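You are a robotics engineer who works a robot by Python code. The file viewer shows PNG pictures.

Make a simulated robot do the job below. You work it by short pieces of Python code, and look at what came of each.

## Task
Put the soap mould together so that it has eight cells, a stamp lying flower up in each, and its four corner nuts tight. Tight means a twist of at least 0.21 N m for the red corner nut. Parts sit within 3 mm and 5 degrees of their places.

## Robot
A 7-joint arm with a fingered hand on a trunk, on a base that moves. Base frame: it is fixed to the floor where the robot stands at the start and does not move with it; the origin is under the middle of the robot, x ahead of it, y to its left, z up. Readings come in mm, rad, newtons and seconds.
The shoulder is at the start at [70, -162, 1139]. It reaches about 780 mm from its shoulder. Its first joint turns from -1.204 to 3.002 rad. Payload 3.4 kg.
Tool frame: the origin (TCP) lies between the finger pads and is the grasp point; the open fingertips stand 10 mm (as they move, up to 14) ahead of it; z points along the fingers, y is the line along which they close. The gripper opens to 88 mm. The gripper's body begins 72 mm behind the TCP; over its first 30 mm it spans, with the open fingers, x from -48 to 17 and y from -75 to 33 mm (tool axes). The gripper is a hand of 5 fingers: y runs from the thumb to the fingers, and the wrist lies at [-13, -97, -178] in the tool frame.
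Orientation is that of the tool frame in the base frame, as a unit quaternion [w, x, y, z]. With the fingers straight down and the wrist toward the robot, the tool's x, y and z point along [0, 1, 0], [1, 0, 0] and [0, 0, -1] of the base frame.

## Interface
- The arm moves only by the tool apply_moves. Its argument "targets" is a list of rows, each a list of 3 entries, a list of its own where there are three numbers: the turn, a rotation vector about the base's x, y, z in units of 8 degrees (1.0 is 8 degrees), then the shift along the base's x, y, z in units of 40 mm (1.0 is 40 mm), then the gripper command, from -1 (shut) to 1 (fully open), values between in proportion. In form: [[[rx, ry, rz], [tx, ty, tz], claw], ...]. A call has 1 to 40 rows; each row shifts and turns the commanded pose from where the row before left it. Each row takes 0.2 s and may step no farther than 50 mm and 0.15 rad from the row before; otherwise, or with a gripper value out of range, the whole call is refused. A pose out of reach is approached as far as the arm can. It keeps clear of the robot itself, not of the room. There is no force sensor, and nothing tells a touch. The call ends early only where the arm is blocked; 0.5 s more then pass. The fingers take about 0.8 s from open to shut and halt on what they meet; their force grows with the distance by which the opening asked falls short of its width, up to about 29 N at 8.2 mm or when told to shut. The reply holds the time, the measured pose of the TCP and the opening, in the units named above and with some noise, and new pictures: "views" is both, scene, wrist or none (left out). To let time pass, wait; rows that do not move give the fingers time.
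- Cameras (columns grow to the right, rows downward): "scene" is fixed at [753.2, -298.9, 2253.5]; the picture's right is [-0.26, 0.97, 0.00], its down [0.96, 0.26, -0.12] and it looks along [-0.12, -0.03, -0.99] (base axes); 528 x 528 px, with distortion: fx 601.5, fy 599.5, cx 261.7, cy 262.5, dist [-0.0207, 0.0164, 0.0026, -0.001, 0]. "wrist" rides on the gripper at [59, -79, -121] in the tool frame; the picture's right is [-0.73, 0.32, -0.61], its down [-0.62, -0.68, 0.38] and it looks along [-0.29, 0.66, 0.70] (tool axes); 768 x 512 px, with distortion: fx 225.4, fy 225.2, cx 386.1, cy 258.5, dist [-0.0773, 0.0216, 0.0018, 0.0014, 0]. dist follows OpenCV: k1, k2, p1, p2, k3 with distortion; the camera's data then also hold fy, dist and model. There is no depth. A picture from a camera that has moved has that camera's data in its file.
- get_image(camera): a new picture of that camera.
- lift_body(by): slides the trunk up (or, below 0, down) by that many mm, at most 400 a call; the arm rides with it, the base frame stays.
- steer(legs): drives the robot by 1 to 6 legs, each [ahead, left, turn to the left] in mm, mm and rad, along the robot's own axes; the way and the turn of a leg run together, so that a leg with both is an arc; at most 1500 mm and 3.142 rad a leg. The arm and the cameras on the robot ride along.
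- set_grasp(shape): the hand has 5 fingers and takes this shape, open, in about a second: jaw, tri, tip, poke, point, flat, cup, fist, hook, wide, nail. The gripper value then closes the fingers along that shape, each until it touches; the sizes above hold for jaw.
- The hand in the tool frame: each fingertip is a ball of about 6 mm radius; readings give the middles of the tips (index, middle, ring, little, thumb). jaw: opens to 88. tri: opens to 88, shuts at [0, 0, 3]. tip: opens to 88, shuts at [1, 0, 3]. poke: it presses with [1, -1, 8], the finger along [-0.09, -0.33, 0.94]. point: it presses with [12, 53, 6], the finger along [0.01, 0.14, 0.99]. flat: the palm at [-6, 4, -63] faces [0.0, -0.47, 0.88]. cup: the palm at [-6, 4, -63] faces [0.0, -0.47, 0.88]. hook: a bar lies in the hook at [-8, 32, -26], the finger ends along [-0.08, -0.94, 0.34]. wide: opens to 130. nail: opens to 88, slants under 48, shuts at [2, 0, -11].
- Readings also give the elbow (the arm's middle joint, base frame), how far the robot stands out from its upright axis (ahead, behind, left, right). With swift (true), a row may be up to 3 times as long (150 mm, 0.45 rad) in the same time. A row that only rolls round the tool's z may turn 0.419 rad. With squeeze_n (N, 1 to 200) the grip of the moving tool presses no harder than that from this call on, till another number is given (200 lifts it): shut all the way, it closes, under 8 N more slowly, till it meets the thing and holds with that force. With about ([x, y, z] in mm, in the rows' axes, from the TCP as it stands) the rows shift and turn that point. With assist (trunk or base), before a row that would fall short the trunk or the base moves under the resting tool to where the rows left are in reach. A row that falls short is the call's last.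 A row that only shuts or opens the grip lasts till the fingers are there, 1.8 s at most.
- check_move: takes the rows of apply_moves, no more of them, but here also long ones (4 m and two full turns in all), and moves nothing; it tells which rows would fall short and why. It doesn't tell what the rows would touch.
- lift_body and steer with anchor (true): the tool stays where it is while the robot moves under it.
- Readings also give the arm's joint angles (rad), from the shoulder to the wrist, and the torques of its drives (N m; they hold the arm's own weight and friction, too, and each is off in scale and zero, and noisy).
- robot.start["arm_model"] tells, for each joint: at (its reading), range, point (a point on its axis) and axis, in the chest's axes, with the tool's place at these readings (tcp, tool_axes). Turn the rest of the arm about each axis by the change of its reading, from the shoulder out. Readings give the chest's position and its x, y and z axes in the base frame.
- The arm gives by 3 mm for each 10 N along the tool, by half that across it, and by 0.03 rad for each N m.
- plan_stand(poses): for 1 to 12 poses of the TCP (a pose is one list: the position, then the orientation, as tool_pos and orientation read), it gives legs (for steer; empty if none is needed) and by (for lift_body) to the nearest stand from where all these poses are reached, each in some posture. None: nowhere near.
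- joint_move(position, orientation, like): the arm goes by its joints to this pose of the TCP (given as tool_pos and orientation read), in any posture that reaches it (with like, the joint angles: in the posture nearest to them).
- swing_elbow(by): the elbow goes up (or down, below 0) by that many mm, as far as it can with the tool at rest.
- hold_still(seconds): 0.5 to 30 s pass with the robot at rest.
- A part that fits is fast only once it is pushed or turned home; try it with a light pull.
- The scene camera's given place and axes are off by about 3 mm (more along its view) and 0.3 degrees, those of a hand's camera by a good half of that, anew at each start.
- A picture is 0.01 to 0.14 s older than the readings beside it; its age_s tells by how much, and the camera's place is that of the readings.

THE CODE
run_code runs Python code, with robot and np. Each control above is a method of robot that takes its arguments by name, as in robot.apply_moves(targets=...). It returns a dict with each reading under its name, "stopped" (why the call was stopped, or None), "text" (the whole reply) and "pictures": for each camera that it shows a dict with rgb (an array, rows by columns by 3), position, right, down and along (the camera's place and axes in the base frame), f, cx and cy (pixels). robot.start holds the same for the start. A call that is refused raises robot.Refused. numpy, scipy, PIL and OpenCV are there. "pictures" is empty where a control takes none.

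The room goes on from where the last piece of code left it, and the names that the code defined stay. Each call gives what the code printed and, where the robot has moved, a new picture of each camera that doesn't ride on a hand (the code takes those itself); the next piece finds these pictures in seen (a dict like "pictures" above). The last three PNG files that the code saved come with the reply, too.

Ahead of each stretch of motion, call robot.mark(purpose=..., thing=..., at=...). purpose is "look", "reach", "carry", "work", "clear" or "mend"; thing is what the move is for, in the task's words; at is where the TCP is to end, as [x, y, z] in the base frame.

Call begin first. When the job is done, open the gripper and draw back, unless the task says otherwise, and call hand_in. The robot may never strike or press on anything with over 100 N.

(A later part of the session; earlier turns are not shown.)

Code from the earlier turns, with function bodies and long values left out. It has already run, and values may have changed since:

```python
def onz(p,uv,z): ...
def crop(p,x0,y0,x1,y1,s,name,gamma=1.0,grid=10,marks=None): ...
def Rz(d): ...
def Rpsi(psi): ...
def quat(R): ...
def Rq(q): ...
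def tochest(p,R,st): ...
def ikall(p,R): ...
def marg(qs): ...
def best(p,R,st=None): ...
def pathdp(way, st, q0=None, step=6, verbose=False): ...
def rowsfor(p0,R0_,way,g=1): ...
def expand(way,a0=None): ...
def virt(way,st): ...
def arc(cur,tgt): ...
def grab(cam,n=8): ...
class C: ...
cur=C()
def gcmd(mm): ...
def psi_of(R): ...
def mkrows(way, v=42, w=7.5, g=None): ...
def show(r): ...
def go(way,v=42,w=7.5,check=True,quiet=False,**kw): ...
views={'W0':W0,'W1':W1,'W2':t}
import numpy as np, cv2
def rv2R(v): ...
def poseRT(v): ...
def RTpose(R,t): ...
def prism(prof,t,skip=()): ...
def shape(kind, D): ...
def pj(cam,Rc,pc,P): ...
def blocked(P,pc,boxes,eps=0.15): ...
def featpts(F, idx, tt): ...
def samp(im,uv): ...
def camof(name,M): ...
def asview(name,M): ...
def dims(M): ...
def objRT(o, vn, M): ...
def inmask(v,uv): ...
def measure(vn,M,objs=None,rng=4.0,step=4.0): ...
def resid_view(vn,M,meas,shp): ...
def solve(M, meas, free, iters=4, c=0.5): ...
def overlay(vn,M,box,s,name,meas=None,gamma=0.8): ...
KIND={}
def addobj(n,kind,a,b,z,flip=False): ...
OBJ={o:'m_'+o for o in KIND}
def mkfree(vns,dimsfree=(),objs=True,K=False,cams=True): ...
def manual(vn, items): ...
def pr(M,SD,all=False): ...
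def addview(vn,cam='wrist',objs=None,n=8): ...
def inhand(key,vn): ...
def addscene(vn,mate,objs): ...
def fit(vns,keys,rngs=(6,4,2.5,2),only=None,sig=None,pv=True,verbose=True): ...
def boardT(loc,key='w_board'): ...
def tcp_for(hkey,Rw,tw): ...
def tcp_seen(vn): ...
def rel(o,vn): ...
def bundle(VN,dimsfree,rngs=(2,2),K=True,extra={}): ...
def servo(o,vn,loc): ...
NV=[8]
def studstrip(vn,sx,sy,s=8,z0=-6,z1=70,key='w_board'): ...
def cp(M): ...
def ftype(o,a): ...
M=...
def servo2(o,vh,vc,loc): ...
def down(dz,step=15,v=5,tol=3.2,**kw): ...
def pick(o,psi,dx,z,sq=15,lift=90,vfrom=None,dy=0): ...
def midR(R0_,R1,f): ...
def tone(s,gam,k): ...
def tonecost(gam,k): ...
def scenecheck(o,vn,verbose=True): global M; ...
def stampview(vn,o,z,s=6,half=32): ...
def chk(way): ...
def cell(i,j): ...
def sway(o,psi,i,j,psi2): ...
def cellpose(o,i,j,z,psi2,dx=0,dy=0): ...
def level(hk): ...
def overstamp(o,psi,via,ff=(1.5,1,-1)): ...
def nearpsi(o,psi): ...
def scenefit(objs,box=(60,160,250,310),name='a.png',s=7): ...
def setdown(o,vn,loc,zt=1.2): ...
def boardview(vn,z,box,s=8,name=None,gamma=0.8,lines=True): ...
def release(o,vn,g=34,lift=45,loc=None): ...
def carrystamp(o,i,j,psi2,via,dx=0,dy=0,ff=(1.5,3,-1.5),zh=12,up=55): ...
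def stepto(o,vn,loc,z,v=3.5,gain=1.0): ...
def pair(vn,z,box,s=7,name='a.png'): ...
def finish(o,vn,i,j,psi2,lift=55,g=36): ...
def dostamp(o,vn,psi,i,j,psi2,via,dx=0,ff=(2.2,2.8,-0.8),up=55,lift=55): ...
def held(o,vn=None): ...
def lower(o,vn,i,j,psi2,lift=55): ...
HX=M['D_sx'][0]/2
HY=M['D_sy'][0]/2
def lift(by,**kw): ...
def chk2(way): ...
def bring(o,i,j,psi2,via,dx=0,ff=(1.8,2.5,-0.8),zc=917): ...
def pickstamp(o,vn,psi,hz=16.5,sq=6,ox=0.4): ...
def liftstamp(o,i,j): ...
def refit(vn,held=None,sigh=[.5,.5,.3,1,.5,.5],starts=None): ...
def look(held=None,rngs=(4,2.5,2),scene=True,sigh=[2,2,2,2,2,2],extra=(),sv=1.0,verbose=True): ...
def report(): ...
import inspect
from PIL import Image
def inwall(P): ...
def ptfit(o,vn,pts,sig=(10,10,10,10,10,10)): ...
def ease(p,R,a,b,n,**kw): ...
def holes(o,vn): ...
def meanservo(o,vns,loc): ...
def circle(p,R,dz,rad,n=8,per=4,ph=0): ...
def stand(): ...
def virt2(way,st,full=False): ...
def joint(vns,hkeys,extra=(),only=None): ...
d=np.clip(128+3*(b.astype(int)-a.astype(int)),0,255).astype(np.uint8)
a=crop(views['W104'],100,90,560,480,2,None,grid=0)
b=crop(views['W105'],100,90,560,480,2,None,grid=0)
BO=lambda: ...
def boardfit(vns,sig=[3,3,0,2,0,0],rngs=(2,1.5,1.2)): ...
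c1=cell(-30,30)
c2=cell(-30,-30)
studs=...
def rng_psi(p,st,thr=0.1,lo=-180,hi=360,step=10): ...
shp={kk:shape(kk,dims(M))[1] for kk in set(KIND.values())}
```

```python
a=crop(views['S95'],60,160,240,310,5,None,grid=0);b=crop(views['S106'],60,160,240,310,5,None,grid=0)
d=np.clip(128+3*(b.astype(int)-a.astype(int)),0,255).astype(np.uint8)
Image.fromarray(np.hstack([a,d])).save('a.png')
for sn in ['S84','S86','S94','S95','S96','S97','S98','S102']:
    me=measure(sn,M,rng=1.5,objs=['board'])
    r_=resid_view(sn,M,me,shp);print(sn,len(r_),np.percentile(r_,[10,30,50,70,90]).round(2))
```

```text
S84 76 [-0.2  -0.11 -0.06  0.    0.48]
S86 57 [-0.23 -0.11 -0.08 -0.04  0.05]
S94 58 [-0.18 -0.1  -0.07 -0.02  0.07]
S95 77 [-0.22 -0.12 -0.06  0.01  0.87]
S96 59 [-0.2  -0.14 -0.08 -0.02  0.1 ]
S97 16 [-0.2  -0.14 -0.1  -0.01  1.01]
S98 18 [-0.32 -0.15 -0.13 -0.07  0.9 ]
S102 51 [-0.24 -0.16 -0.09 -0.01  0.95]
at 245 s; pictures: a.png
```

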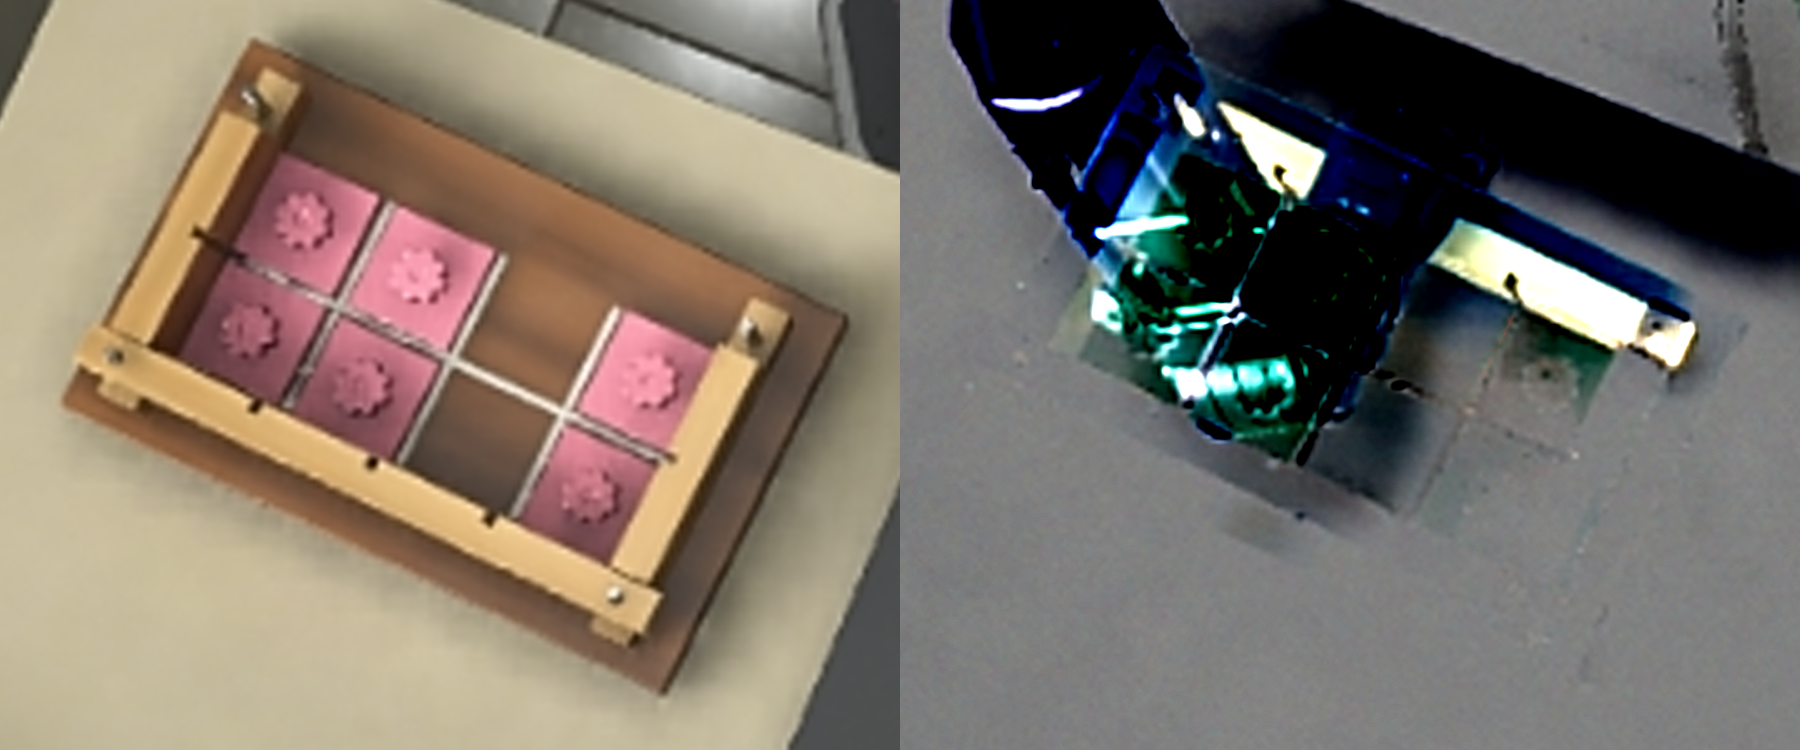

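```python
def bestany(p,st,psis): return max(best(p,Rpsi(a),st)[0] for a in psis)
def shoulder_stand(by,h,z):
    bx=393+(by+830)*0.116-292
    return (bx,by,h,z)
res=[]
for by in(-280,-240,-200,-160):
  for h in(40,50,60,70):
    for z in(1130,1180,1230):
        st=shoulder_stand(by,h,z)
        m=dict(S8=bestany((907,-53,845),st,[-47.3,-2.3,42.7]),S7=bestany((914,-174,845),st,[-31.4,13.6,58.6]),N4=bestany((948,16,845),st,[0,20,40]),
          LD=bestany((813,-77,865),st,[-4]),D3=bestany((760,-13,865),st,[-4]),c1=bestany(c1+[0,0,17],st,[-77.8]),c2=bestany(c2+[0,0,17],st,[102.2]),c2b=bestany(c2+[0,0,17],st,[57.2]),
          LDb=bestany((587,-625,900),st,[-7]),Dr=bestany((576,-684,900),st,[-97]),Dr2=bestany((576,-684,900),st,[83]),Dl=bestany((598,-566,900),st,[-97]))
        if m['S8']>0.05: print(np.round(st),' '.join('%s %.2f'%kv for kv in m.items()))
```

```text
[ 165. -280.   50. 1130.] S8 0.63 S7 0.95 N4 -1.00 LD 0.68 D3 0.54 c1 0.38 c2 0.09 c2b 0.22 LDb 0.24 Dr 0.51 Dr2 -1.00 Dl 0.27
[ 165. -280.   50. 1180.] S8 0.38 S7 0.96 N4 -1.00 LD 0.71 D3 0.57 c1 0.45 c2 0.14 c2b 0.24 LDb 0.37 Dr 0.56 Dr2 -1.00 Dl 0.33
[ 165. -280.   60. 1130.] S8 0.86 S7 0.98 N4 -1.00 LD 0.68 D3 0.50 c1 0.43 c2 0.03 c2b 0.12 LDb 0.15 Dr 0.59 Dr2 -1.00 Dl 0.32
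[ 165. -280.   60. 1180.] S8 0.72 S7 0.99 N4 -1.00 LD 0.69 D3 0.53 c1 0.51 c2 0.01 c2b 0.08 LDb 0.14 Dr 0.61 Dr2 -1.00 Dl 0.37
[ 165. -280.   60. 1230.] S8 0.45 S7 0.91 N4 -1.00 LD 0.74 D3 0.57 c1 0.52 c2 0.03 c2b 0.04 LDb 0.19 Dr 0.69 Dr2 -1.00 Dl 0.45
[ 165. -280.   70. 1130.] S8 0.94 S7 0.76 N4 -1.00 LD 0.69 D3 0.51 c1 0.52 c2 -1.00 c2b -1.00 LDb 0.05 Dr 0.51 Dr2 -1.00 Dl 0.39
[ 165. -280.   70. 1180.] S8 0.87 S7 0.92 N4 -1.00 LD 0.70 D3 0.52 c1 0.51 c2 -1.00 c2b -1.00 LDb 0.10 Dr 0.56 Dr2 -1.00 Dl 0.44
[ 165. -280.   70. 1230.] S8 0.68 S7 0.95 N4 -1.00 LD 0.74 D3 0.56 c1 0.48 c2 -1.00 c2b -1.00 LDb 0.17 Dr 0.61 Dr2 -1.00 Dl 0.52
[ 169. -240.   40. 1130.] S8 0.62 S7 0.93 N4 -1.00 LD 0.69 D3 0.55 c1 0.43 c2 0.04 c2b 0.18 LDb 0.27 Dr 0.57 Dr2 -1.00 Dl 0.32
[ 169. -240.   40. 1180.] S8 0.37 S7 0.92 N4 -1.00 LD 0.73 D3 0.58 c1 0.50 c2 0.09 c2b 0.25 LDb 0.40 Dr 0.61 Dr2 -1.00 Dl 0.37
[ 169. -240.   50. 1130.] S8 0.89 S7 0.95 N4 -1.00 LD 0.68 D3 0.51 c1 0.46 c2 -1.00 c2b 0.10 LDb 0.25 Dr 0.63 Dr2 -1.00 Dl 0.34
[ 169. -240.   50. 1180.] S8 0.76 S7 0.97 N4 -1.00 LD 0.69 D3 0.53 c1 0.53 c2 0.04 c2b 0.15 LDb 0.28 Dr 0.67 Dr2 -1.00 Dl 0.39
[ 169. -240.   50. 1230.] S8 0.51 S7 0.91 N4 -1.00 LD 0.74 D3 0.57 c1 0.57 c2 0.05 c2b 0.12 LDb 0.19 Dr 0.69 Dr2 -1.00 Dl 0.48
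[ 169. -240.   60. 1130.] S8 0.92 S7 0.95 N4 -1.00 LD 0.66 D3 0.49 c1 0.49 c2 -1.00 c2b -1.00 LDb 0.09 Dr 0.59 Dr2 -1.00 Dl 0.40
[ 169. -240.   60. 1180.] S8 0.94 S7 0.96 N4 -1.00 LD 0.70 D3 0.51 c1 0.58 c2 -1.00 c2b 0.04 LDb 0.09 Dr 0.64 Dr2 -1.00 Dl 0.45
[ 169. -240.   60. 1230.] S8 0.76 S7 0.97 N4 -1.00 LD 0.73 D3 0.55 c1 0.54 c2 -1.00 c2b 0.03 LDb 0.16 Dr 0.65 Dr2 -1.00 Dl 0.53
[ 169. -240.   70. 1130.] S8 0.96 S7 0.73 N4 0.50 LD 0.70 D3 0.49 c1 0.45 c2 -1.00 c2b -1.00 LDb 0.01 Dr 0.45 Dr2 -1.00 Dl 0.48
[ 169. -240.   70. 1180.] S8 1.04 S7 0.75 N4 -1.00 LD 0.71 D3 0.51 c1 0.45 c2 -1.00 c2b -1.00 LDb 0.07 Dr 0.53 Dr2 -1.00 Dl 0.53
[ 169. -240.   70. 1230.] S8 0.88 S7 0.86 N4 -1.00 LD 0.75 D3 0.55 c1 0.46 c2 -1.00 c2b -1.00 LDb 0.11 Dr 0.61 Dr2 -1.00 Dl 0.61
[ 174. -200.   40. 1130.] S8 0.88 S7 0.93 N4 -1.00 LD 0.70 D3 0.53 c1 0.52 c2 -1.00 c2b 0.05 LDb 0.28 Dr 0.69 Dr2 -1.00 Dl 0.40
[ 174. -200.   40. 1180.] S8 0.75 S7 0.94 N4 -1.00 LD 0.73 D3 0.54 c1 0.56 c2 -1.00 c2b 0.11 LDb 0.39 Dr 0.73 Dr2 -1.00 Dl 0.45
[ 174. -200.   40. 1230.] S8 0.49 S7 0.86 N4 -1.00 LD 0.77 D3 0.59 c1 0.63 c2 -1.00 c2b 0.10 LDb 0.41 Dr 0.63 Dr2 -1.00 Dl 0.53
[ 174. -200.   50. 1130.] S8 0.91 S7 0.94 N4 -1.00 LD 0.67 D3 0.50 c1 0.52 c2 -1.00 c2b -1.00 LDb 0.25 Dr 0.63 Dr2 -1.00 Dl 0.43
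[ 174. -200.   50. 1180.] S8 0.96 S7 0.95 N4 -1.00 LD 0.71 D3 0.51 c1 0.56 c2 -1.00 c2b 0.01 LDb 0.20 Dr 0.67 Dr2 -1.00 Dl 0.48
[ 174. -200.   50. 1230.] S8 0.79 S7 0.95 N4 -1.00 LD 0.74 D3 0.56 c1 0.64 c2 -1.00 c2b -1.00 LDb 0.16 Dr 0.71 Dr2 -1.00 Dl 0.56
[ 174. -200.   60. 1130.] S8 0.93 S7 0.83 N4 0.62 LD 0.69 D3 0.49 c1 0.55 c2 -1.00 c2b -1.00 LDb 0.05 Dr 0.53 Dr2 -1.00 Dl 0.50
[ 174. -200.   60. 1180.] S8 1.04 S7 0.93 N4 0.37 LD 0.71 D3 0.50 c1 0.57 c2 -1.00 c2b -1.00 LDb 0.05 Dr 0.60 Dr2 -1.00 Dl 0.55
[ 174. -200.   60. 1230.] S8 0.94 S7 0.92 N4 -1.00 LD 0.75 D3 0.54 c1 0.54 c2 -1.00 c2b -1.00 LDb 0.11 Dr 0.66 Dr2 -1.00 Dl 0.63
[ 174. -200.   70. 1130.] S8 1.00 S7 0.70 N4 0.76 LD 0.67 D3 0.51 c1 0.36 c2 -1.00 c2b -1.00 LDb -1.00 Dr 0.43 Dr2 -1.00 Dl 0.58
[ 174. -200.   70. 1180.] S8 1.10 S7 0.84 N4 0.60 LD 0.60 D3 0.52 c1 0.40 c2 -1.00 c2b -1.00 LDb 0.02 Dr 0.56 Dr2 -1.00 Dl 0.62
[ 174. -200.   70. 1230.] S8 1.02 S7 0.85 N4 -1.00 LD 0.71 D3 0.56 c1 0.46 c2 -1.00 c2b -1.00 LDb 0.07 Dr 0.65 Dr2 -1.00 Dl 0.66
[ 179. -160.   40. 1130.] S8 0.90 S7 0.90 N4 -1.00 LD 0.70 D3 0.52 c1 0.59 c2 -1.00 c2b -1.00 LDb 0.30 Dr 0.72 Dr2 -1.00 Dl 0.49
[ 179. -160.   40. 1180.] S8 0.95 S7 0.92 N4 -1.00 LD 0.74 D3 0.54 c1 0.58 c2 -1.00 c2b -1.00 LDb 0.39 Dr 0.75 Dr2 -1.00 Dl 0.54
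[ 179. -160.   40. 1230.] S8 0.77 S7 0.91 N4 -1.00 LD 0.77 D3 0.57 c1 0.72 c2 -1.00 c2b -1.00 LDb 0.29 Dr 0.68 Dr2 -1.00 Dl 0.58
[ 179. -160.   50. 1130.] S8 0.92 S7 0.90 N4 0.65 LD 0.70 D3 0.50 c1 0.51 c2 -1.00 c2b -1.00 LDb 0.19 Dr 0.63 Dr2 -1.00 Dl 0.54
[ 179. -160.   50. 1180.] S8 1.00 S7 0.92 N4 0.43 LD 0.73 D3 0.52 c1 0.62 c2 -1.00 c2b -1.00 LDb 0.16 Dr 0.68 Dr2 -1.00 Dl 0.59
[ 179. -160.   50. 1230.] S8 0.96 S7 0.90 N4 -1.00 LD 0.77 D3 0.56 c1 0.66 c2 -1.00 c2b -1.00 LDb 0.12 Dr 0.74 Dr2 -1.00 Dl 0.66
[ 179. -160.   60. 1130.] S8 0.96 S7 0.75 N4 0.83 LD 0.64 D3 0.50 c1 0.50 c2 -1.00 c2b -1.00 LDb 0.01 Dr 0.50 Dr2 -1.00 Dl 0.62
[ 179. -160.   60. 1180.] S8 1.06 S7 0.78 N4 0.69 LD 0.71 D3 0.52 c1 0.52 c2 -1.00 c2b -1.00 LDb 0.01 Dr 0.57 Dr2 -1.00 Dl 0.64
[ 179. -160.   60. 1230.] S8 1.07 S7 0.88 N4 0.38 LD 0.78 D3 0.56 c1 0.52 c2 -1.00 c2b -1.00 LDb 0.06 Dr 0.62 Dr2 -1.00 Dl 0.70
[ 179. -160.   70. 1130.] S8 0.95 S7 0.69 N4 0.93 LD 0.61 D3 0.46 c1 0.29 c2 -1.00 c2b -1.00 LDb -1.00 Dr 0.52 Dr2 -1.00 Dl 0.53
[ 179. -160.   70. 1180.] S8 1.06 S7 0.82 N4 0.81 LD 0.56 D3 0.52 c1 0.38 c2 -1.00 c2b -1.00 LDb -1.00 Dr 0.61 Dr2 -1.00 Dl 0.59
[ 179. -160.   70. 1230.] S8 1.12 S7 0.90 N4 0.59 LD 0.63 D3 0.59 c1 0.49 c2 -1.00 c2b -1.00 LDb 0.00 Dr 0.70 Dr2 -1.00 Dl 0.62
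at 245 s; pictures: none, as the robot has not moved
```

```python
Z=lambda z:np.array([0,0,z])
def paths():
    S7=np.array([914,-174,845.]);S8=np.array([907,-53,845.]);LD=np.array([813,-77,862.]);N4=np.array([948,16,845.])
    P={}
    P['S7']=[(S7+Z(70),13.6),(S7,13.6),(S7+Z(70),13.6),((780,-400,935),-40),(c1+Z(100),-77.8),(c1+Z(17),-77.8),(c1+Z(100),-77.8)]
    P['S8']=[(c1+Z(100),-77.8),((780,-350,935),-30),(S8+Z(70),42.7),(S8,42.7),(S8+Z(70),42.7),((760,-380,935),-30),(c2+Z(100),-77.8),(c2+Z(17),-77.8),(c2+Z(100),-77.8)]
    P['S8b']=[(c1+Z(100),-77.8),((780,-350,935),-60),(S8+Z(70),-47.3),(S8,-47.3),(S8+Z(70),-47.3),((760,-380,935),-60),(c2+Z(100),-77.8),(c2+Z(17),-77.8)]
    b=np.array([587,-625,874.])
    P['LD']=[(c2+Z(100),-77.8),((720,-330,935),-30),(LD+Z(50),-4),(LD,-4),(LD+Z(90),-4),((680,-400,960),-6),(b+Z(70),-7),(b,-7),(b+Z(60),-7)]
    for nm,d,x in(('D1',(782,-315,862),60),('D2',(742,-155,862),0),('D3',(760,-13,862),-60)):
        d=np.array(d,float);b=cell(x,0)+Z(34)
        P[nm]=[((600,-600,935),-50),((720,-400,935),-20),(d+Z(50),-4),(d,-4),(d+Z(80),-4),((680,-430,950),-50),(b+Z(70),-97),(b,-97),(b+Z(60),-97)]
    P['N4']=[((600,-600,935),-70),((780,-300,935),-20),(N4+Z(50),20),(N4,20),(N4+Z(70),20),((780,-300,935),-20),(studs['FL']+Z(40),-20)]
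    return P
for st in [shoulder_stand(-160,50,1160),shoulder_stand(-160,45,1130),shoulder_stand(-130,45,1160),shoulder_stand(-200,45,1200),shoulder_stand(-170,45,1200)]:
    print(np.round(st),' '.join('%s %.2f'%(k,pathdp(w,st,step=10)[0]) for k,w in paths().items()))
    for k,v in studs.items(): print('  %3s'%k,rng_psi(v+Z(12),st,thr=0.15))
```

```text
[ 179. -160.   50. 1160.] S7 0.25 S8 0.19 S8b 0.34 LD 0.09 D1 0.16 D2 0.16 D3 0.15 N4 0.20
   FL #######################............#
   FR ......##########....................
   NL #########......##########.....######
   NR .#############......................
[ 179. -160.   45. 1130.] S7 0.24 S8 0.10 S8b 0.35 LD 0.02 D1 0.21 D2 0.18 D3 0.13 N4 0.21
   FL #######################............#
   FR .....############...................
   NL ########.........#######......######
   NR #############.......................
[ 182. -130.   45. 1160.] S7 0.27 S8 0.20 S8b 0.38 LD 0.12 D1 0.19 D2 0.19 D3 0.13 N4 0.20
   FL ######################.............#
   FR .......#########....................
   NL ###########...##########......######
   NR ..############......................
[ 174. -200.   45. 1200.] S7 0.27 S8 0.15 S8b -1.00 LD 0.12 D1 0.25 D2 0.18 D3 0.12 N4 -1.00
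   FL ########################...........#
   FR ....##############..................
   NL #########........###################
   NR ###############...................##
[ 178. -170.   45. 1200.] S7 0.24 S8 0.18 S8b -1.00 LD 0.16 D1 0.28 D2 0.16 D3 0.18 N4 -1.00
   FL #######################............#
   FR ......###########...................
   NL ##########......####################
   NR ###############.....................
at 245 s; pictures: none, as the robot has not moved
```

```python
ST2=(182,-130,45,1160)
s0=stand();pc,Rc=tochest(np.array([865,-195,1000.]),Rpsi(13.6),(182,-130,45,s0[3]))
pe=Rz(s0[2])@pc+np.array([s0[0],s0[1],s0[3]]);ae=psi_of(Rz(s0[2])@Rc);print(pe,ae)
for mid in ([((555,-600,965),140),((640,-600,985),70)],[((550,-600,965),140),((600,-480,975),90),((700,-540,990),40)]):
    print(chk2([(cur.p+Z(70),177.6)]+mid+[(pe,ae)]))
```

```text
[ 776.79334725 -634.34276864 1000.        ] -6.590927470835356
every row is in reach
every row is in reach
at 245 s; pictures: scene
```

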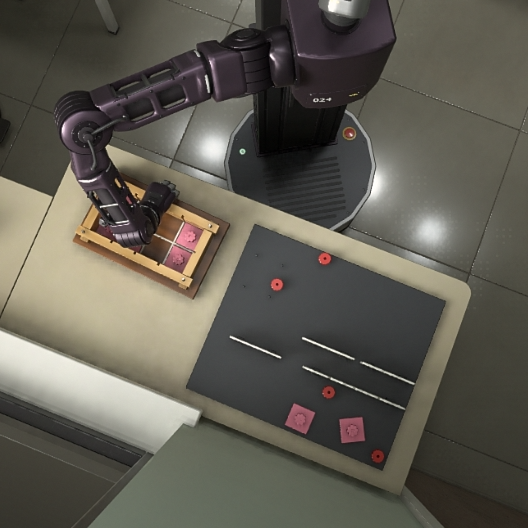

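```python
robot.mark(purpose='clear',thing='long wall',at=[float(x) for x in pe])
r=go([(cur.p+Z(32),cur.R,gcmd(44),16),(cur.p+Z(72),177.6,gcmd(60)),((555,-600,965),140,1),((640,-600,985),70)],v=40,w=8)
vn=look(None,rngs=(4,2.5,2),scene=False)
overlay(vn,M,(0,0,768,512),2,'a.png',1)
r=go([(pe,ae)],v=40,w=8)
x,y,h=r['robot x, y, heading'];leg=arc((x,y,np.degrees(h)),(182-3,-130,45));print(leg)
robot.mark(purpose='reach',thing='stamp',at=[914.,-174.,845.])
r=robot.steer(legs=[leg]);print(r['text'])
```

```text
t 248.8 pos [639.8, -602.0, 986.5] d [-0.2 -2.   1.5] psi 69.5 dR [-0.   0.5 -0.5] gap 87.1 stopped None
   q [0.428, 1.901, -1.014, 1.737, 2.616, -0.733, -1.456] tq [2.76, 12.42, 3.87, -1.53, 0.47, 0.06, -0.03]
W107 {'W107': (836, 0.28)} {'W107': 0} [647]
   v_W107 [-0.09  1.16  0.09  0.08  0.14 -0.01] [0.19 0.16 0.12 0.05 0.07 0.02]
t 251.5 pos [777.9, -636.0, 1000.8] d [ 1.1 -1.7  0.8] psi -7.1 dR [ 0.2 -0.1 -0.5] gap 87.1 stopped None
   q [-0.632, 2.349, -0.517, 1.634, 2.56, 0.058, 0.187] tq [8.0, 9.67, 0.59, -3.52, 0.0, 0.63, -0.02]
[137.8466712629045, 154.35082486149074, 0.3523981633974483]
time: 253.5
tool_pos: [868.1, -199.0, 1001.9]
orientation: [0.0, 0.623, 0.782, 0.001]
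finger_gap: 87.1
shape: jaw
fingertips: [[5.0, 45.9, 3.3], [-10.1, 49.5, 3.2], [-24.0, 49.8, 0.7], [-34.2, 46.1, -15.3], [-0.1, -50.1, 1.1]]
joint angles: [-0.632, 2.353, -0.517, 1.635, 2.56, 0.061, 0.187]
joint torques: [7.26, 8.75, 0.85, -4.01, 0.01, 0.51, -0.02]
elbow: [609.0, -255.9, 1381.6]
trunk travel left (down, up): [-716.0, 224.0]
robot x, y, heading: [180.9, -127.8, 0.78]
stands out: [491.0, 261.0, 261.0, 595.0]
chest position: [186.2, -129.9, 1228.7]
chest axes: [[0.7091, 0.7051, -0.001], [-0.7051, 0.7091, 0.0016], [0.0019, -0.0004, 1.0]]
at 253 s; pictures: scene, a.png
```

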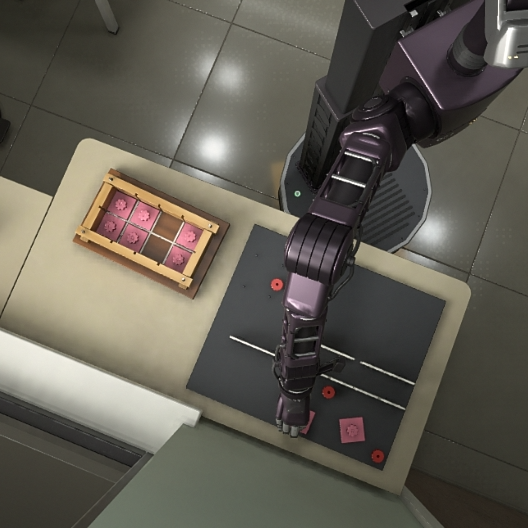

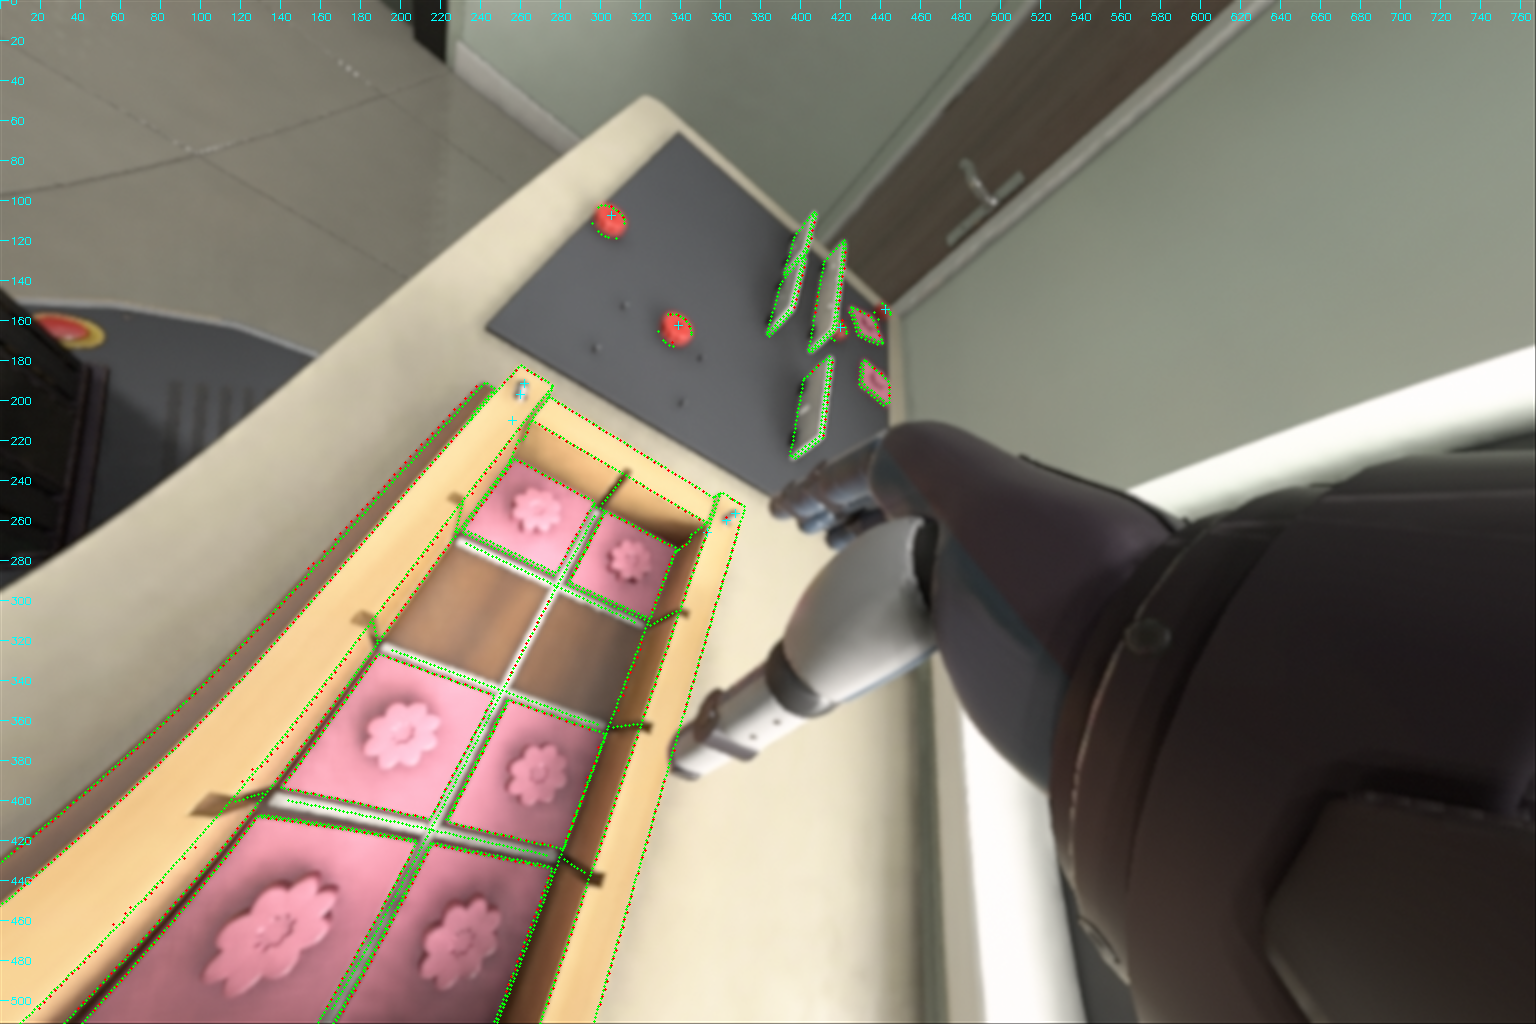

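```python
cur.r=r;cur.p=np.array(r['tool_pos'])-Rz(20)@np.array([1.1,-1.7,0.8]);cur.R=Rpsi(psi_of(Rq(r['orientation']))+0.5);print(cur.p,psi_of(cur.R))
s0=stand();P=paths()
for dz in(-40,-67):
    st=(s0[0],s0[1],s0[2],s0[3]+dz)
    print(dz,virt2([(cur.p+Z(dz),13.6)]+P['S7']+P['S8'][1:],st));print(dz,virt2([(cur.p+Z(dz),13.6)]+P['S7']+P['S8b'][1:]+[P['S8'][-1]]+P['LD'][1:],st))
    print(dz,virt2([(cur.p+Z(dz),13.6)]+P['S7']+P['D1']+P['D3']+P['N4'],st))
```

```text
[ 866.48490387 -197.7787447  1001.1       ] 13.413018694027057
-40 would fall short: row 3, 11, 12 (row 3: joint 1 at its end (1 is at the shoulder); short by 21.0 mm and 0.0 rad; another posture of the arm reaches the last pose; with assist the robot looks for a place from which the rows are in reach)
-40 would fall short: row 3, 9, 10, 11, 12, 13, 17, 18, 19, 20, 21 (row 3: joint 1 at its end (1 is at the shoulder); short by 21.0 mm and 0.0 rad; another posture of the arm reaches the last pose; with assist the robot looks for a place from which the rows are in
Traceback (most recent call last):
  File "code127", line 6, in <module>
    print(dz,virt2([(cur.p+Z(dz),13.6)]+P['S7']+P['D1']+P['D3']+P['N4'],st))
             ~~~~~^^^^^^^^^^^^^^^^^^^^^^^^^^^^^^^^^^^^^^^^^^^^^^^^^^^^^^^^^
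  File "code105", line 5, in virt2
    t=robot.check_move(targets=rowsfor(cur.p,cur.R,w))['text']
      ~~~~~~~~~~~~~~~~^^^^^^^^^^^^^^^^^^^^^^^^^^^^^^^^
Refused: row 29 goes too far
at 253 s; pictures: scene
```

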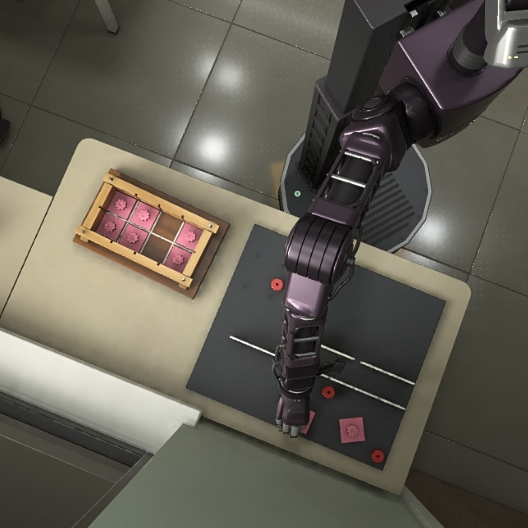

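```python
s0=stand()
qs,el=ikall(*tochest(cur.p,cur.R,s0))
for q,e in list(zip(qs,el))[::3]:
    print(q.round(2),(Rz(s0[2])@e+[s0[0],s0[1],s0[3]]).round(0),marg(q[None]).round(2))
```

```text
[ 2.19  1.61 -2.34  1.64 -1.36  0.58 -2.35] [ 579. -403. 1218.] [0.22]
[-0.75  2.5  -0.62  1.64  1.54  0.78  1.87] [ 615. -211. 1386.] [0.07]
[-0.68  2.41 -0.55  1.64  1.43  0.65  1.88] [ 613. -240. 1385.] [0.16]
[-0.6   2.32 -0.49  1.64  1.3   0.53  1.93] [ 610. -269. 1380.] [0.25]
[-0.53  2.22 -0.43  1.64  1.12  0.42  2.02] [ 606. -296. 1369.] [0.34]
[-0.46  2.12 -0.37  1.64  0.84  0.31  2.22] [ 602. -322. 1355.] [0.44]
[-0.38  2.02 -0.32  1.64  0.39  0.24  2.58] [ 598. -345. 1337.] [0.42]
[-0.24  1.85 -0.26  1.64 -0.59  0.27 -2.86] [ 591. -376. 1300.] [0.14]
[-0.12  1.75 -0.26  1.64 -0.96  0.35 -2.57] [ 587. -389. 1274.] [0.43]
[ 0.14  1.65 -0.41  1.64 -1.2   0.46 -2.42] [ 583. -398. 1246.] [0.58]
[ 2.19  1.61 -2.34  1.64  1.79 -0.58  0.79] [ 579. -403. 1218.] [0.22]
[-0.75  2.5  -0.62  1.64 -1.6  -0.78 -1.27] [ 615. -211. 1386.] [0.07]
[-0.68  2.41 -0.55  1.64 -1.71 -0.65 -1.26] [ 613. -240. 1385.] [0.16]
[-0.6   2.32 -0.49  1.64 -1.84 -0.53 -1.21] [ 610. -269. 1380.] [0.25]
[-0.53  2.22 -0.43  1.64 -2.02 -0.42 -1.12] [ 606. -296. 1369.] [0.34]
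[-0.46  2.12 -0.37  1.64 -2.3  -0.31 -0.93] [ 602. -322. 1355.] [0.44]
[-0.38  2.02 -0.32  1.64 -2.75 -0.24 -0.56] [ 598. -345. 1337.] [0.11]
[-0.21  1.82 -0.25  1.64  2.41 -0.29  0.4 ] [ 590. -380. 1291.] [0.46]
[-0.07  1.72 -0.28  1.64  2.09 -0.39  0.63] [ 585. -392. 1265.] [0.77]
[ 0.42  1.62 -0.64  1.64  1.89 -0.5   0.75] [ 582. -400. 1237.] [0.87]
[-0.57  1.5   0.46  1.64 -1.4   0.62 -2.34] [ 578. -403. 1208.] [0.58]
[-0.25  1.4   0.26  1.64 -1.51  0.74 -2.32] [ 575. -402. 1179.] [0.67]
[-0.13  1.3   0.26  1.64 -1.61  0.87 -2.31] [ 572. -396. 1150.] [0.55]
[-0.04  1.2   0.29  1.64 -1.7   0.99 -2.33] [ 569. -386. 1123.] [0.42]
[ 0.04  1.09  0.33  1.64 -1.79  1.11 -2.35] [ 568. -371. 1097.] [0.3]
[ 0.11  1.    0.39  1.64 -1.87  1.23 -2.39] [ 567. -353. 1074.] [0.18]
[ 0.19  0.9   0.44  1.64 -1.96  1.35 -2.43] [ 566. -331. 1054.] [0.07]
[2.   0.3  2.15 1.64 1.95 1.34 1.98] [ 620.  -88. 1333.] [0.07]
[2.09 0.36 2.24 1.64 1.87 1.22 1.94] [ 620. -110. 1352.] [0.19]
[2.17 0.43 2.32 1.64 1.78 1.1  1.9 ] [ 620. -136. 1367.] [0.24]
[2.26 0.51 2.4  1.64 1.7  0.98 1.88] [ 619. -163. 1378.] [0.17]
[2.34 0.59 2.47 1.64 1.61 0.86 1.87] [ 617. -191. 1384.] [0.09]
[2.41 0.67 2.54 1.64 1.51 0.74 1.87] [ 615. -221. 1386.] [0.02]
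[-0.41  1.47  0.34  1.64  1.7  -0.66  0.81] [ 577. -403. 1198.] [0.74]
[-0.21  1.37  0.25  1.64  1.59 -0.78  0.83] [ 574. -400. 1169.] [0.63]
[-0.1   1.26  0.27  1.64  1.5  -0.91  0.82] [ 571. -393. 1141.] [0.51]
[-0.01  1.16  0.3   1.64  1.41 -1.03  0.81] [ 569. -381. 1114.] [0.38]
[ 0.06  1.06  0.35  1.64  1.33 -1.15  0.78] [ 567. -365. 1089.] [0.26]
[ 0.14  0.96  0.4   1.64  1.24 -1.27  0.74] [ 566. -346. 1067.] [0.14]
[ 0.21  0.87  0.46  1.64  1.16 -1.38  0.7 ] [ 566. -323. 1048.] [0.03]
[ 2.03  0.32  2.18  1.64 -1.22 -1.3  -1.18] [ 620.  -95. 1340.] [0.11]
[ 2.12  0.39  2.27  1.64 -1.3  -1.18 -1.22] [ 620. -118. 1358.] [0.23]
[ 2.2   0.46  2.35  1.64 -1.39 -1.06 -1.25] [ 620. -144. 1371.] [0.22]
[ 2.28  0.53  2.42  1.64 -1.47 -0.94 -1.27] [ 618. -172. 1381.] [0.14]
[ 2.36  0.62  2.5   1.64 -1.57 -0.82 -1.28] [ 616. -201. 1386.] [0.07]
at 253 s; pictures: none, as the robot has not moved
```

```python
r=robot.swing_elbow(by=-140);cur.r=r;show(r);print(r['elbow'],r['text'][:200])
s0=stand();P=paths()
for dz in(-40,-67):
    st=(s0[0],s0[1],s0[2],s0[3]+dz)
    h_=[(cur.p+Z(dz),13.6)]
    for nm,w in [('S8',P['S7']+P['S8'][1:]),('S8b LD',P['S7']+P['S8b'][1:]+[P['S8'][-1]]+P['LD'][1:]),('D1 D3',P['S7']+P['D1']+P['D3']),('N4',P['S7']+P['N4'])]:
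        try: print(dz,nm,virt2(h_+w,st)[:150])
        except Exception as e: print(nm,e)
```

```text
t 254.0 pos [869.0, -198.6, 1001.6] d [ 2.5 -0.8  0.5] psi 12.9 dR [ 0.3 -0.1 -0.5] gap 87.1 stopped None
   q [-0.632, 2.353, -0.517, 1.635, 2.56, 0.061, 0.187] tq [7.59, 9.49, 0.7, -3.76, 0.08, 0.55, 0.02]
[609.0, -255.9, 1381.6] time: 254.0
tool_pos: [869.0, -198.6, 1001.6]
orientation: [-0.001, 0.623, 0.782, 0.002]
finger_gap: 87.1
shape: jaw
fingertips: [[5.0, 45.9, 3.3], [-10.1, 49.5, 3.2], [-24.0, 49.8, 0.7], [-34.2, 46.1
-40 S8 would fall short: row 3, 11, 12 (row 3: joint 1 at its end (1 is at the shoulder); short by 21.0 mm and 0.0 rad; another posture of the arm reaches th
-40 S8b LD would fall short: row 3, 9, 10, 11, 12, 13, 17, 18, 19, 20, 21 (row 3: joint 1 at its end (1 is at the shoulder); short by 21.0 mm and 0.0 rad; anothe
-40 D1 D3 would fall short: row 3, 20, 21, 22, 23 (row 3: joint 1 at its end (1 is at the shoulder); short by 21.0 mm and 0.0 rad; another posture of the arm re
-40 N4 would fall short: row 3, 11, 12, 13, 14 (row 3: joint 1 at its end (1 is at the shoulder); short by 21.0 mm and 0.0 rad; another posture of the arm re
-67 S8 would fall short: row 11, 12 (row 11: joint 1, 5 at its end (1 is at the shoulder); short by 43.0 mm and 0.0 rad; another posture of the arm reaches t
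-67 S8b LD would fall short: row 10, 11, 12 (row 10: joint 1, 2 at its end (1 is at the shoulder); short by 24.0 mm and 0.017 rad; another posture of the arm rea
-67 D1 D3 every row is in reach
-67 N4 would fall short: row 11, 12, 13 (row 11: joint 1 at its end (1 is at the shoulder); short by 51.0 mm and 0.105 rad; another posture of the arm reache
at 254 s; pictures: scene
```

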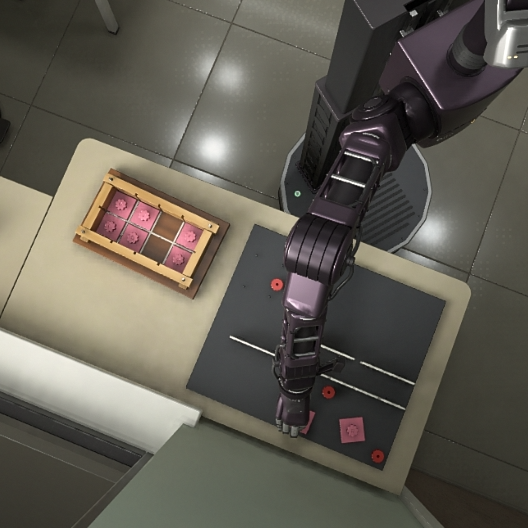

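```python
print(r['text'][-300:])
robot.mark(purpose='reach',thing='stamp',at=[914.,-174.,845.])
r=robot.set_grasp(shape='tip');cur.r=r;cur.g=1.0
r=lift(-67)
psi=nearpsi('S7',13);print(psi)
a=M['m_S7'];P_=np.array([a[0],a[1],0])+[-1,1,-1]
r=go([(P_+[-8,-4,905],psi,gcmd(46),22),(P_+[0,0,868],psi,gcmd(38),20)],v=30)
vn=look(None,rngs=(8,5,3,2),extra=[('S7',[1,1,0,2,0,0])],scene=False,sv=3)
ps,Rs=tcp_seen(vn);print('tcp-stamp',(ps-[*M['m_S7'][:2],0]).round(1),round(psi_of(Rs),1))
overlay(vn,M,(0,0,768,512),2,'a.png',1)
```

```text
h, approached as far as the arm can: row 1
trunk travel left (down, up): [-716.0, 224.0]
robot x, y, heading: [180.9, -127.7, 0.78]
stands out: [491.0, 261.0, 261.0, 595.0]
chest position: [185.0, -130.6, 1229.5]
chest axes: [[0.7092, 0.705, -0.0005], [-0.705, 0.7092, 0.0023], [0.002, -0.0012, 1.0]]
t 256.3 pos [869.5, -198.8, 934.5] d [ 3.  -1.   0.4] psi 12.9 dR [ 0.2  0.  -0.5] gap 82.8 stopped None
   q [-0.63, 2.353, -0.517, 1.635, 2.553, 0.058, 0.194] tq [7.02, 9.04, 1.01, -4.05, 0.07, 0.64, 0.02]
[184.6, -131.1, 1162.9]
13.603117706291144
t 258.0 pos [915.3, -175.1, 866.1] d [ 2.9 -1.7 -0.9] psi 12.9 dR [ 0.2  0.  -0.7] gap 34.2 stopped None
   q [-1.031, 2.265, -0.183, 1.3, 2.531, -0.003, 0.225] tq [9.56, 6.69, 0.66, -3.71, 0.06, 0.62, 0.0]
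W108 {'W108': (349, 0.19)} {'W108': 0} [301]
   v_W108 [-1.95  0.66 -0.97 -0.05 -0.   -0.06] [0.06 0.15 0.19 0.1  0.05 0.03]
   m_S7 [ 913.15 -174.03    0.     81.47    0.      0.  ] [0.2  0.19 0.   0.37 0.   0.  ]
tcp-stamp [  1.4  -0.6 867.1] 13.0
at 258 s; pictures: scene, a.png
```

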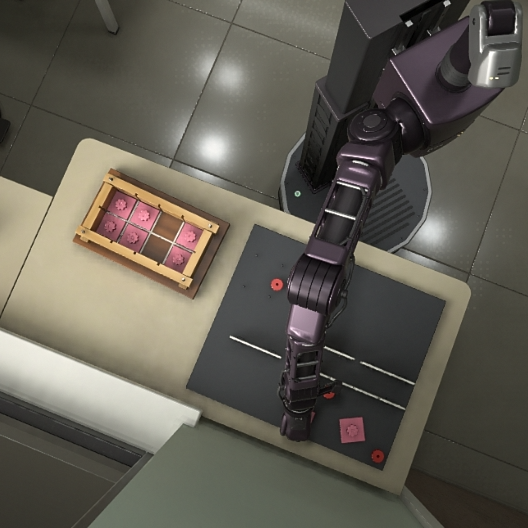

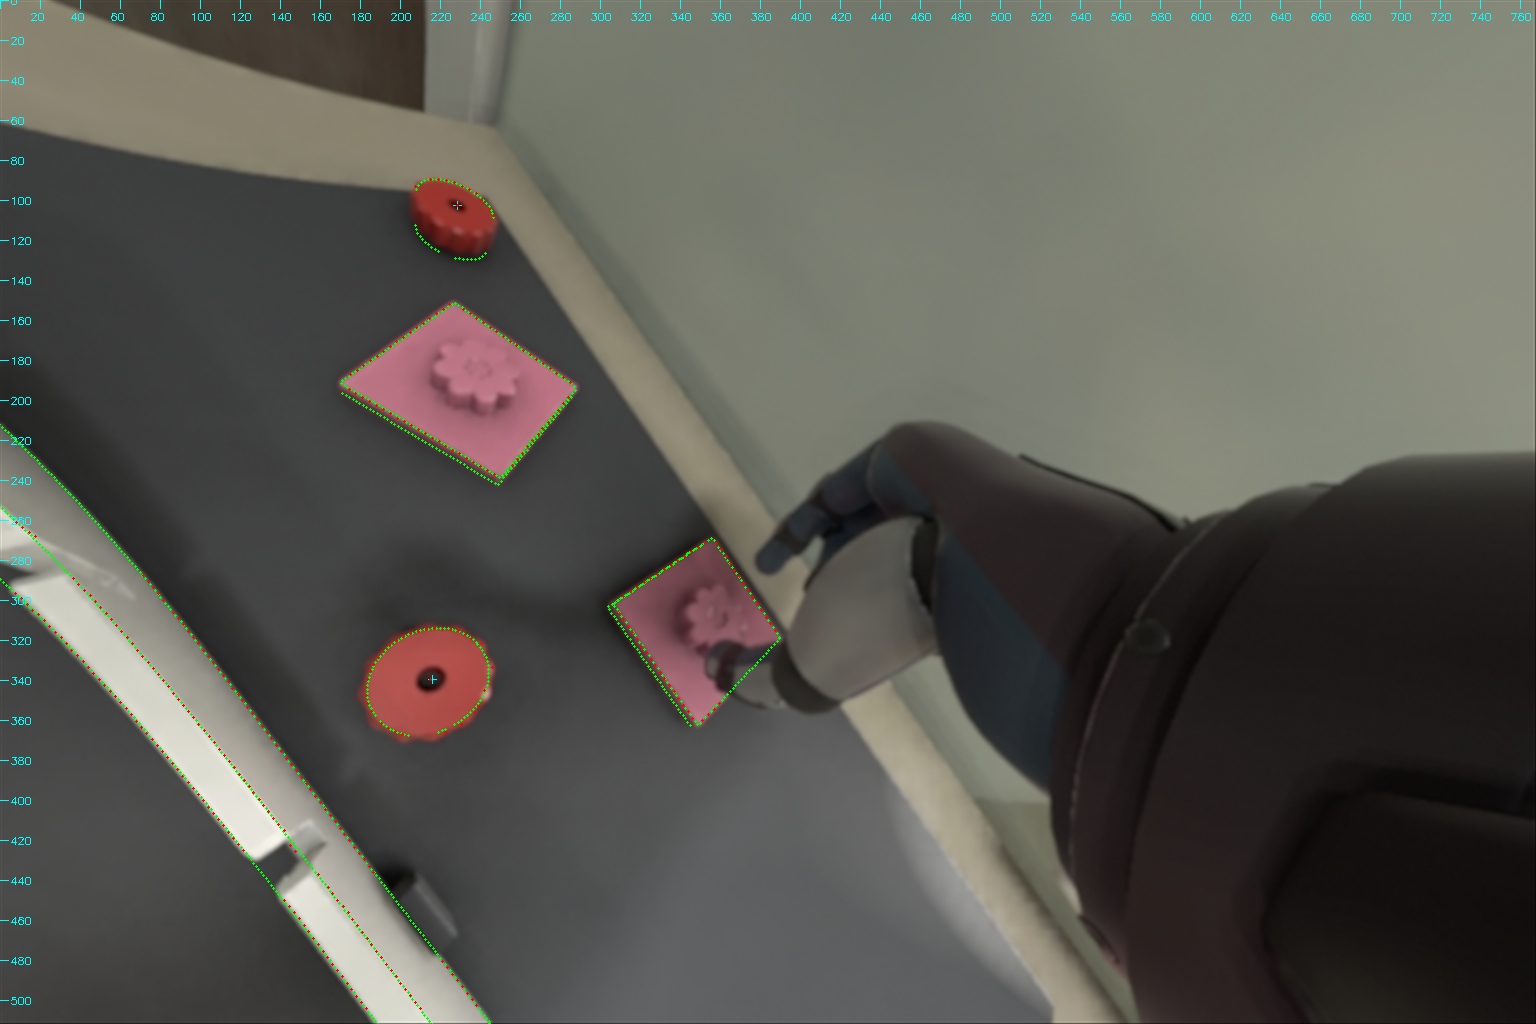

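```python
psi=nearpsi('S7',13)
pickstamp('S7',vn,psi,ox=1.0)
vn,ok=liftstamp('S7',-30,30);print(ok)
```

```text
t 259.1 pos [914.4, -174.3, 844.8] d [ 2.9 -2.7  0.5] psi 14.0 dR [ 0.4  0.2 -0.6] gap 37.6 stopped None
   q [-1.119, 2.241, -0.113, 1.264, 2.508, 0.017, 0.216] tq [9.36, 5.01, 0.59, -3.39, 0.1, 0.52, 0.01]
miss [-0.04  0.59 -0.18] in tool [0.59 0.11 0.18]
t 259.8 pos [914.2, -173.9, 845.1] d [ 2.7 -2.3  0.8] psi 14.0 dR [ 0.4  0.1 -0.6] gap 22.6 stopped None
   q [-1.121, 2.241, -0.11, 1.262, 2.508, 0.016, 0.216] tq [8.63, 4.8, 0.47, -3.32, 0.04, 0.33, -0.01]
[ 0.  18.6  4.1] [ -0.1 -19.    2.8]
[ -0.7  -0.4 -16.7 -22.5   0.    0. ]
t 261.4 pos [913.0, -173.4, 872.1] d [ 1.5 -1.8 -0.2] psi 14.0 dR [ 0.4  0.2 -0.6] gap 20.9 stopped None
   q [-1.005, 2.257, -0.187, 1.314, 2.499, -0.012, 0.229] tq [8.67, 6.75, 0.97, -4.04, 0.08, 0.56, 0.03]
[ 0.  16.9  3.3] [  0.4 -18.4   3.4]
W110 {'W110': (370, 0.23)} {'W110': 52} [133, 303]
   h_S7_110 [ -0.79  -0.99 -16.28 -22.13   0.32   0.34] [0.31 0.29 0.54 0.58 1.09 1.11]
   v_W110 [-1.28  0.84 -0.19 -0.08  0.03 -0.07] [0.06 0.16 0.23 0.11 0.05 0.02]
   rel [-502.66  238.1    15.8    92.4     0.4     0.42]
True
at 261 s; pictures: scene, b.png
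```

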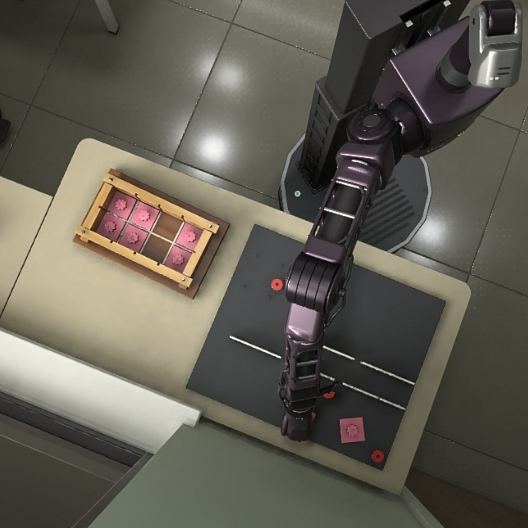

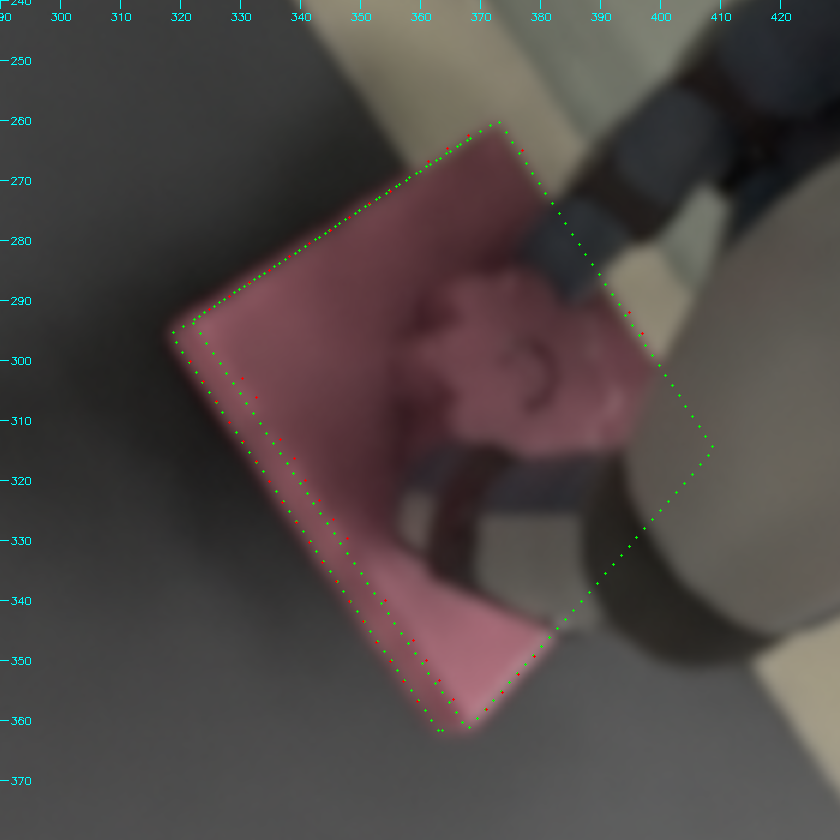

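```python
psi2=-77.8
loc=cellpose('S7',-30,30,56,psi2,dy=-4);p,R=tcp_for(OBJ['S7'],*boardT(loc,OBJ['board']));print(loc,p,psi_of(R))
r=go([([cur.p[0]-8,cur.p[1]-5,905],cur.R,None,18),((790,-380,938),-35),(p+[8,30,24],psi_of(R)+3,None,28),(p,R,None,14)],v=32,w=6)
if r is not None and held('S7'):
    vn=look('S7',rngs=(6,4,2.5,2),sigh=[.7,.7,.4,1.5,.7,.7],sv=2,scene=False)
    overlay(vn,M,(0,0,768,512),2,'a.png',1)
```

```text
[np.float64(-30.01097668350118), np.float64(26.01097668350118), 56, 0, 0, 0] [ 619.26412553 -601.13275171  912.06268525] -78.33223117420847
t 267.2 pos [622.6, -602.7, 911.5] d [ 3.3 -1.6 -0.6] psi -78.3 dR [ 0.  -0.3  0. ] gap 0.0 stopped None
   q [-0.513, 2.155, -1.595, 1.792, 2.501, 0.213, 1.375] tq [-0.42, 11.63, -3.49, -2.51, 0.24, 0.29, 0.0]
LOST 6.883313155741209
at 267 s; pictures: scene
```

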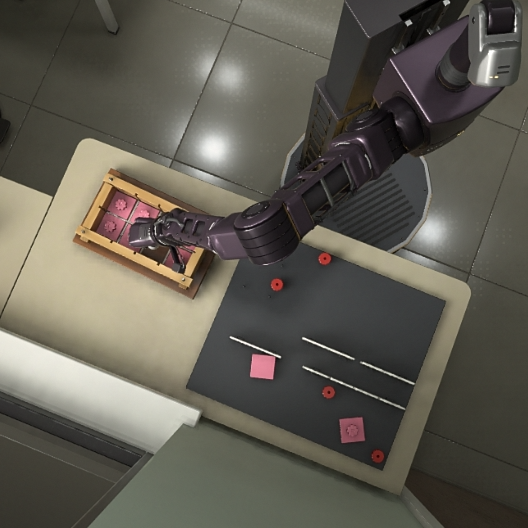

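```python
OBJ['S7']='m_S7'
n=NV[0];NV[0]+=1;sn='S%d'%n
ob=dict(OBJ);ob.pop('S7');addview(sn,'scene',ob,n=6)
a=crop(views['S107'] if 'S107' in views else views['S106'],215,320,315,400,8,None);b=crop(views[sn],215,320,315,400,8,None)
Image.fromarray(np.hstack([a,b])).save('a.png')
Mk=M['m_D1'].copy()
me=fit([sn],['m_D1'],rngs=(2,1.5),only=['D1'],sig={'m_D1':[3,3,0,3,0,0]});print(Mk);M['m_D1'][:]=Mk
V=asview(sn,M)
print(onz(V,np.array([[250.5,355],[274.5,355],[274,379],[250.5,378.5]]),828.3+14.3))
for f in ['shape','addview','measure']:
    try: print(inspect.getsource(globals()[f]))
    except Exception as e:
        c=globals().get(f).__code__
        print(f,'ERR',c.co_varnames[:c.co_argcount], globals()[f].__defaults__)
```

```text
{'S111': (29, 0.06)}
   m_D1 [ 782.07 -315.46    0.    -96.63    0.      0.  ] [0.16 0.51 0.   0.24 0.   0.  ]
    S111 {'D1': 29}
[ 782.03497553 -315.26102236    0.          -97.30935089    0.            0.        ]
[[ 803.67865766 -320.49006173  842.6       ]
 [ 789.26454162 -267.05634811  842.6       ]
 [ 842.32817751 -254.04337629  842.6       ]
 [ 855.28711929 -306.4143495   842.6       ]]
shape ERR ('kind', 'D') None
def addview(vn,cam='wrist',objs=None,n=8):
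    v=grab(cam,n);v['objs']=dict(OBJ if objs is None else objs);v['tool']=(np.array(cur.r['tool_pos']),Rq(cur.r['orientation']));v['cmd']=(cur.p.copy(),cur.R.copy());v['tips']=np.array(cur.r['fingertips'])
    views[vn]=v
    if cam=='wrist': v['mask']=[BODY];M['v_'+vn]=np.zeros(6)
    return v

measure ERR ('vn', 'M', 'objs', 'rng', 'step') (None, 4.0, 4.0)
at 267 s; pictures: a.png
```

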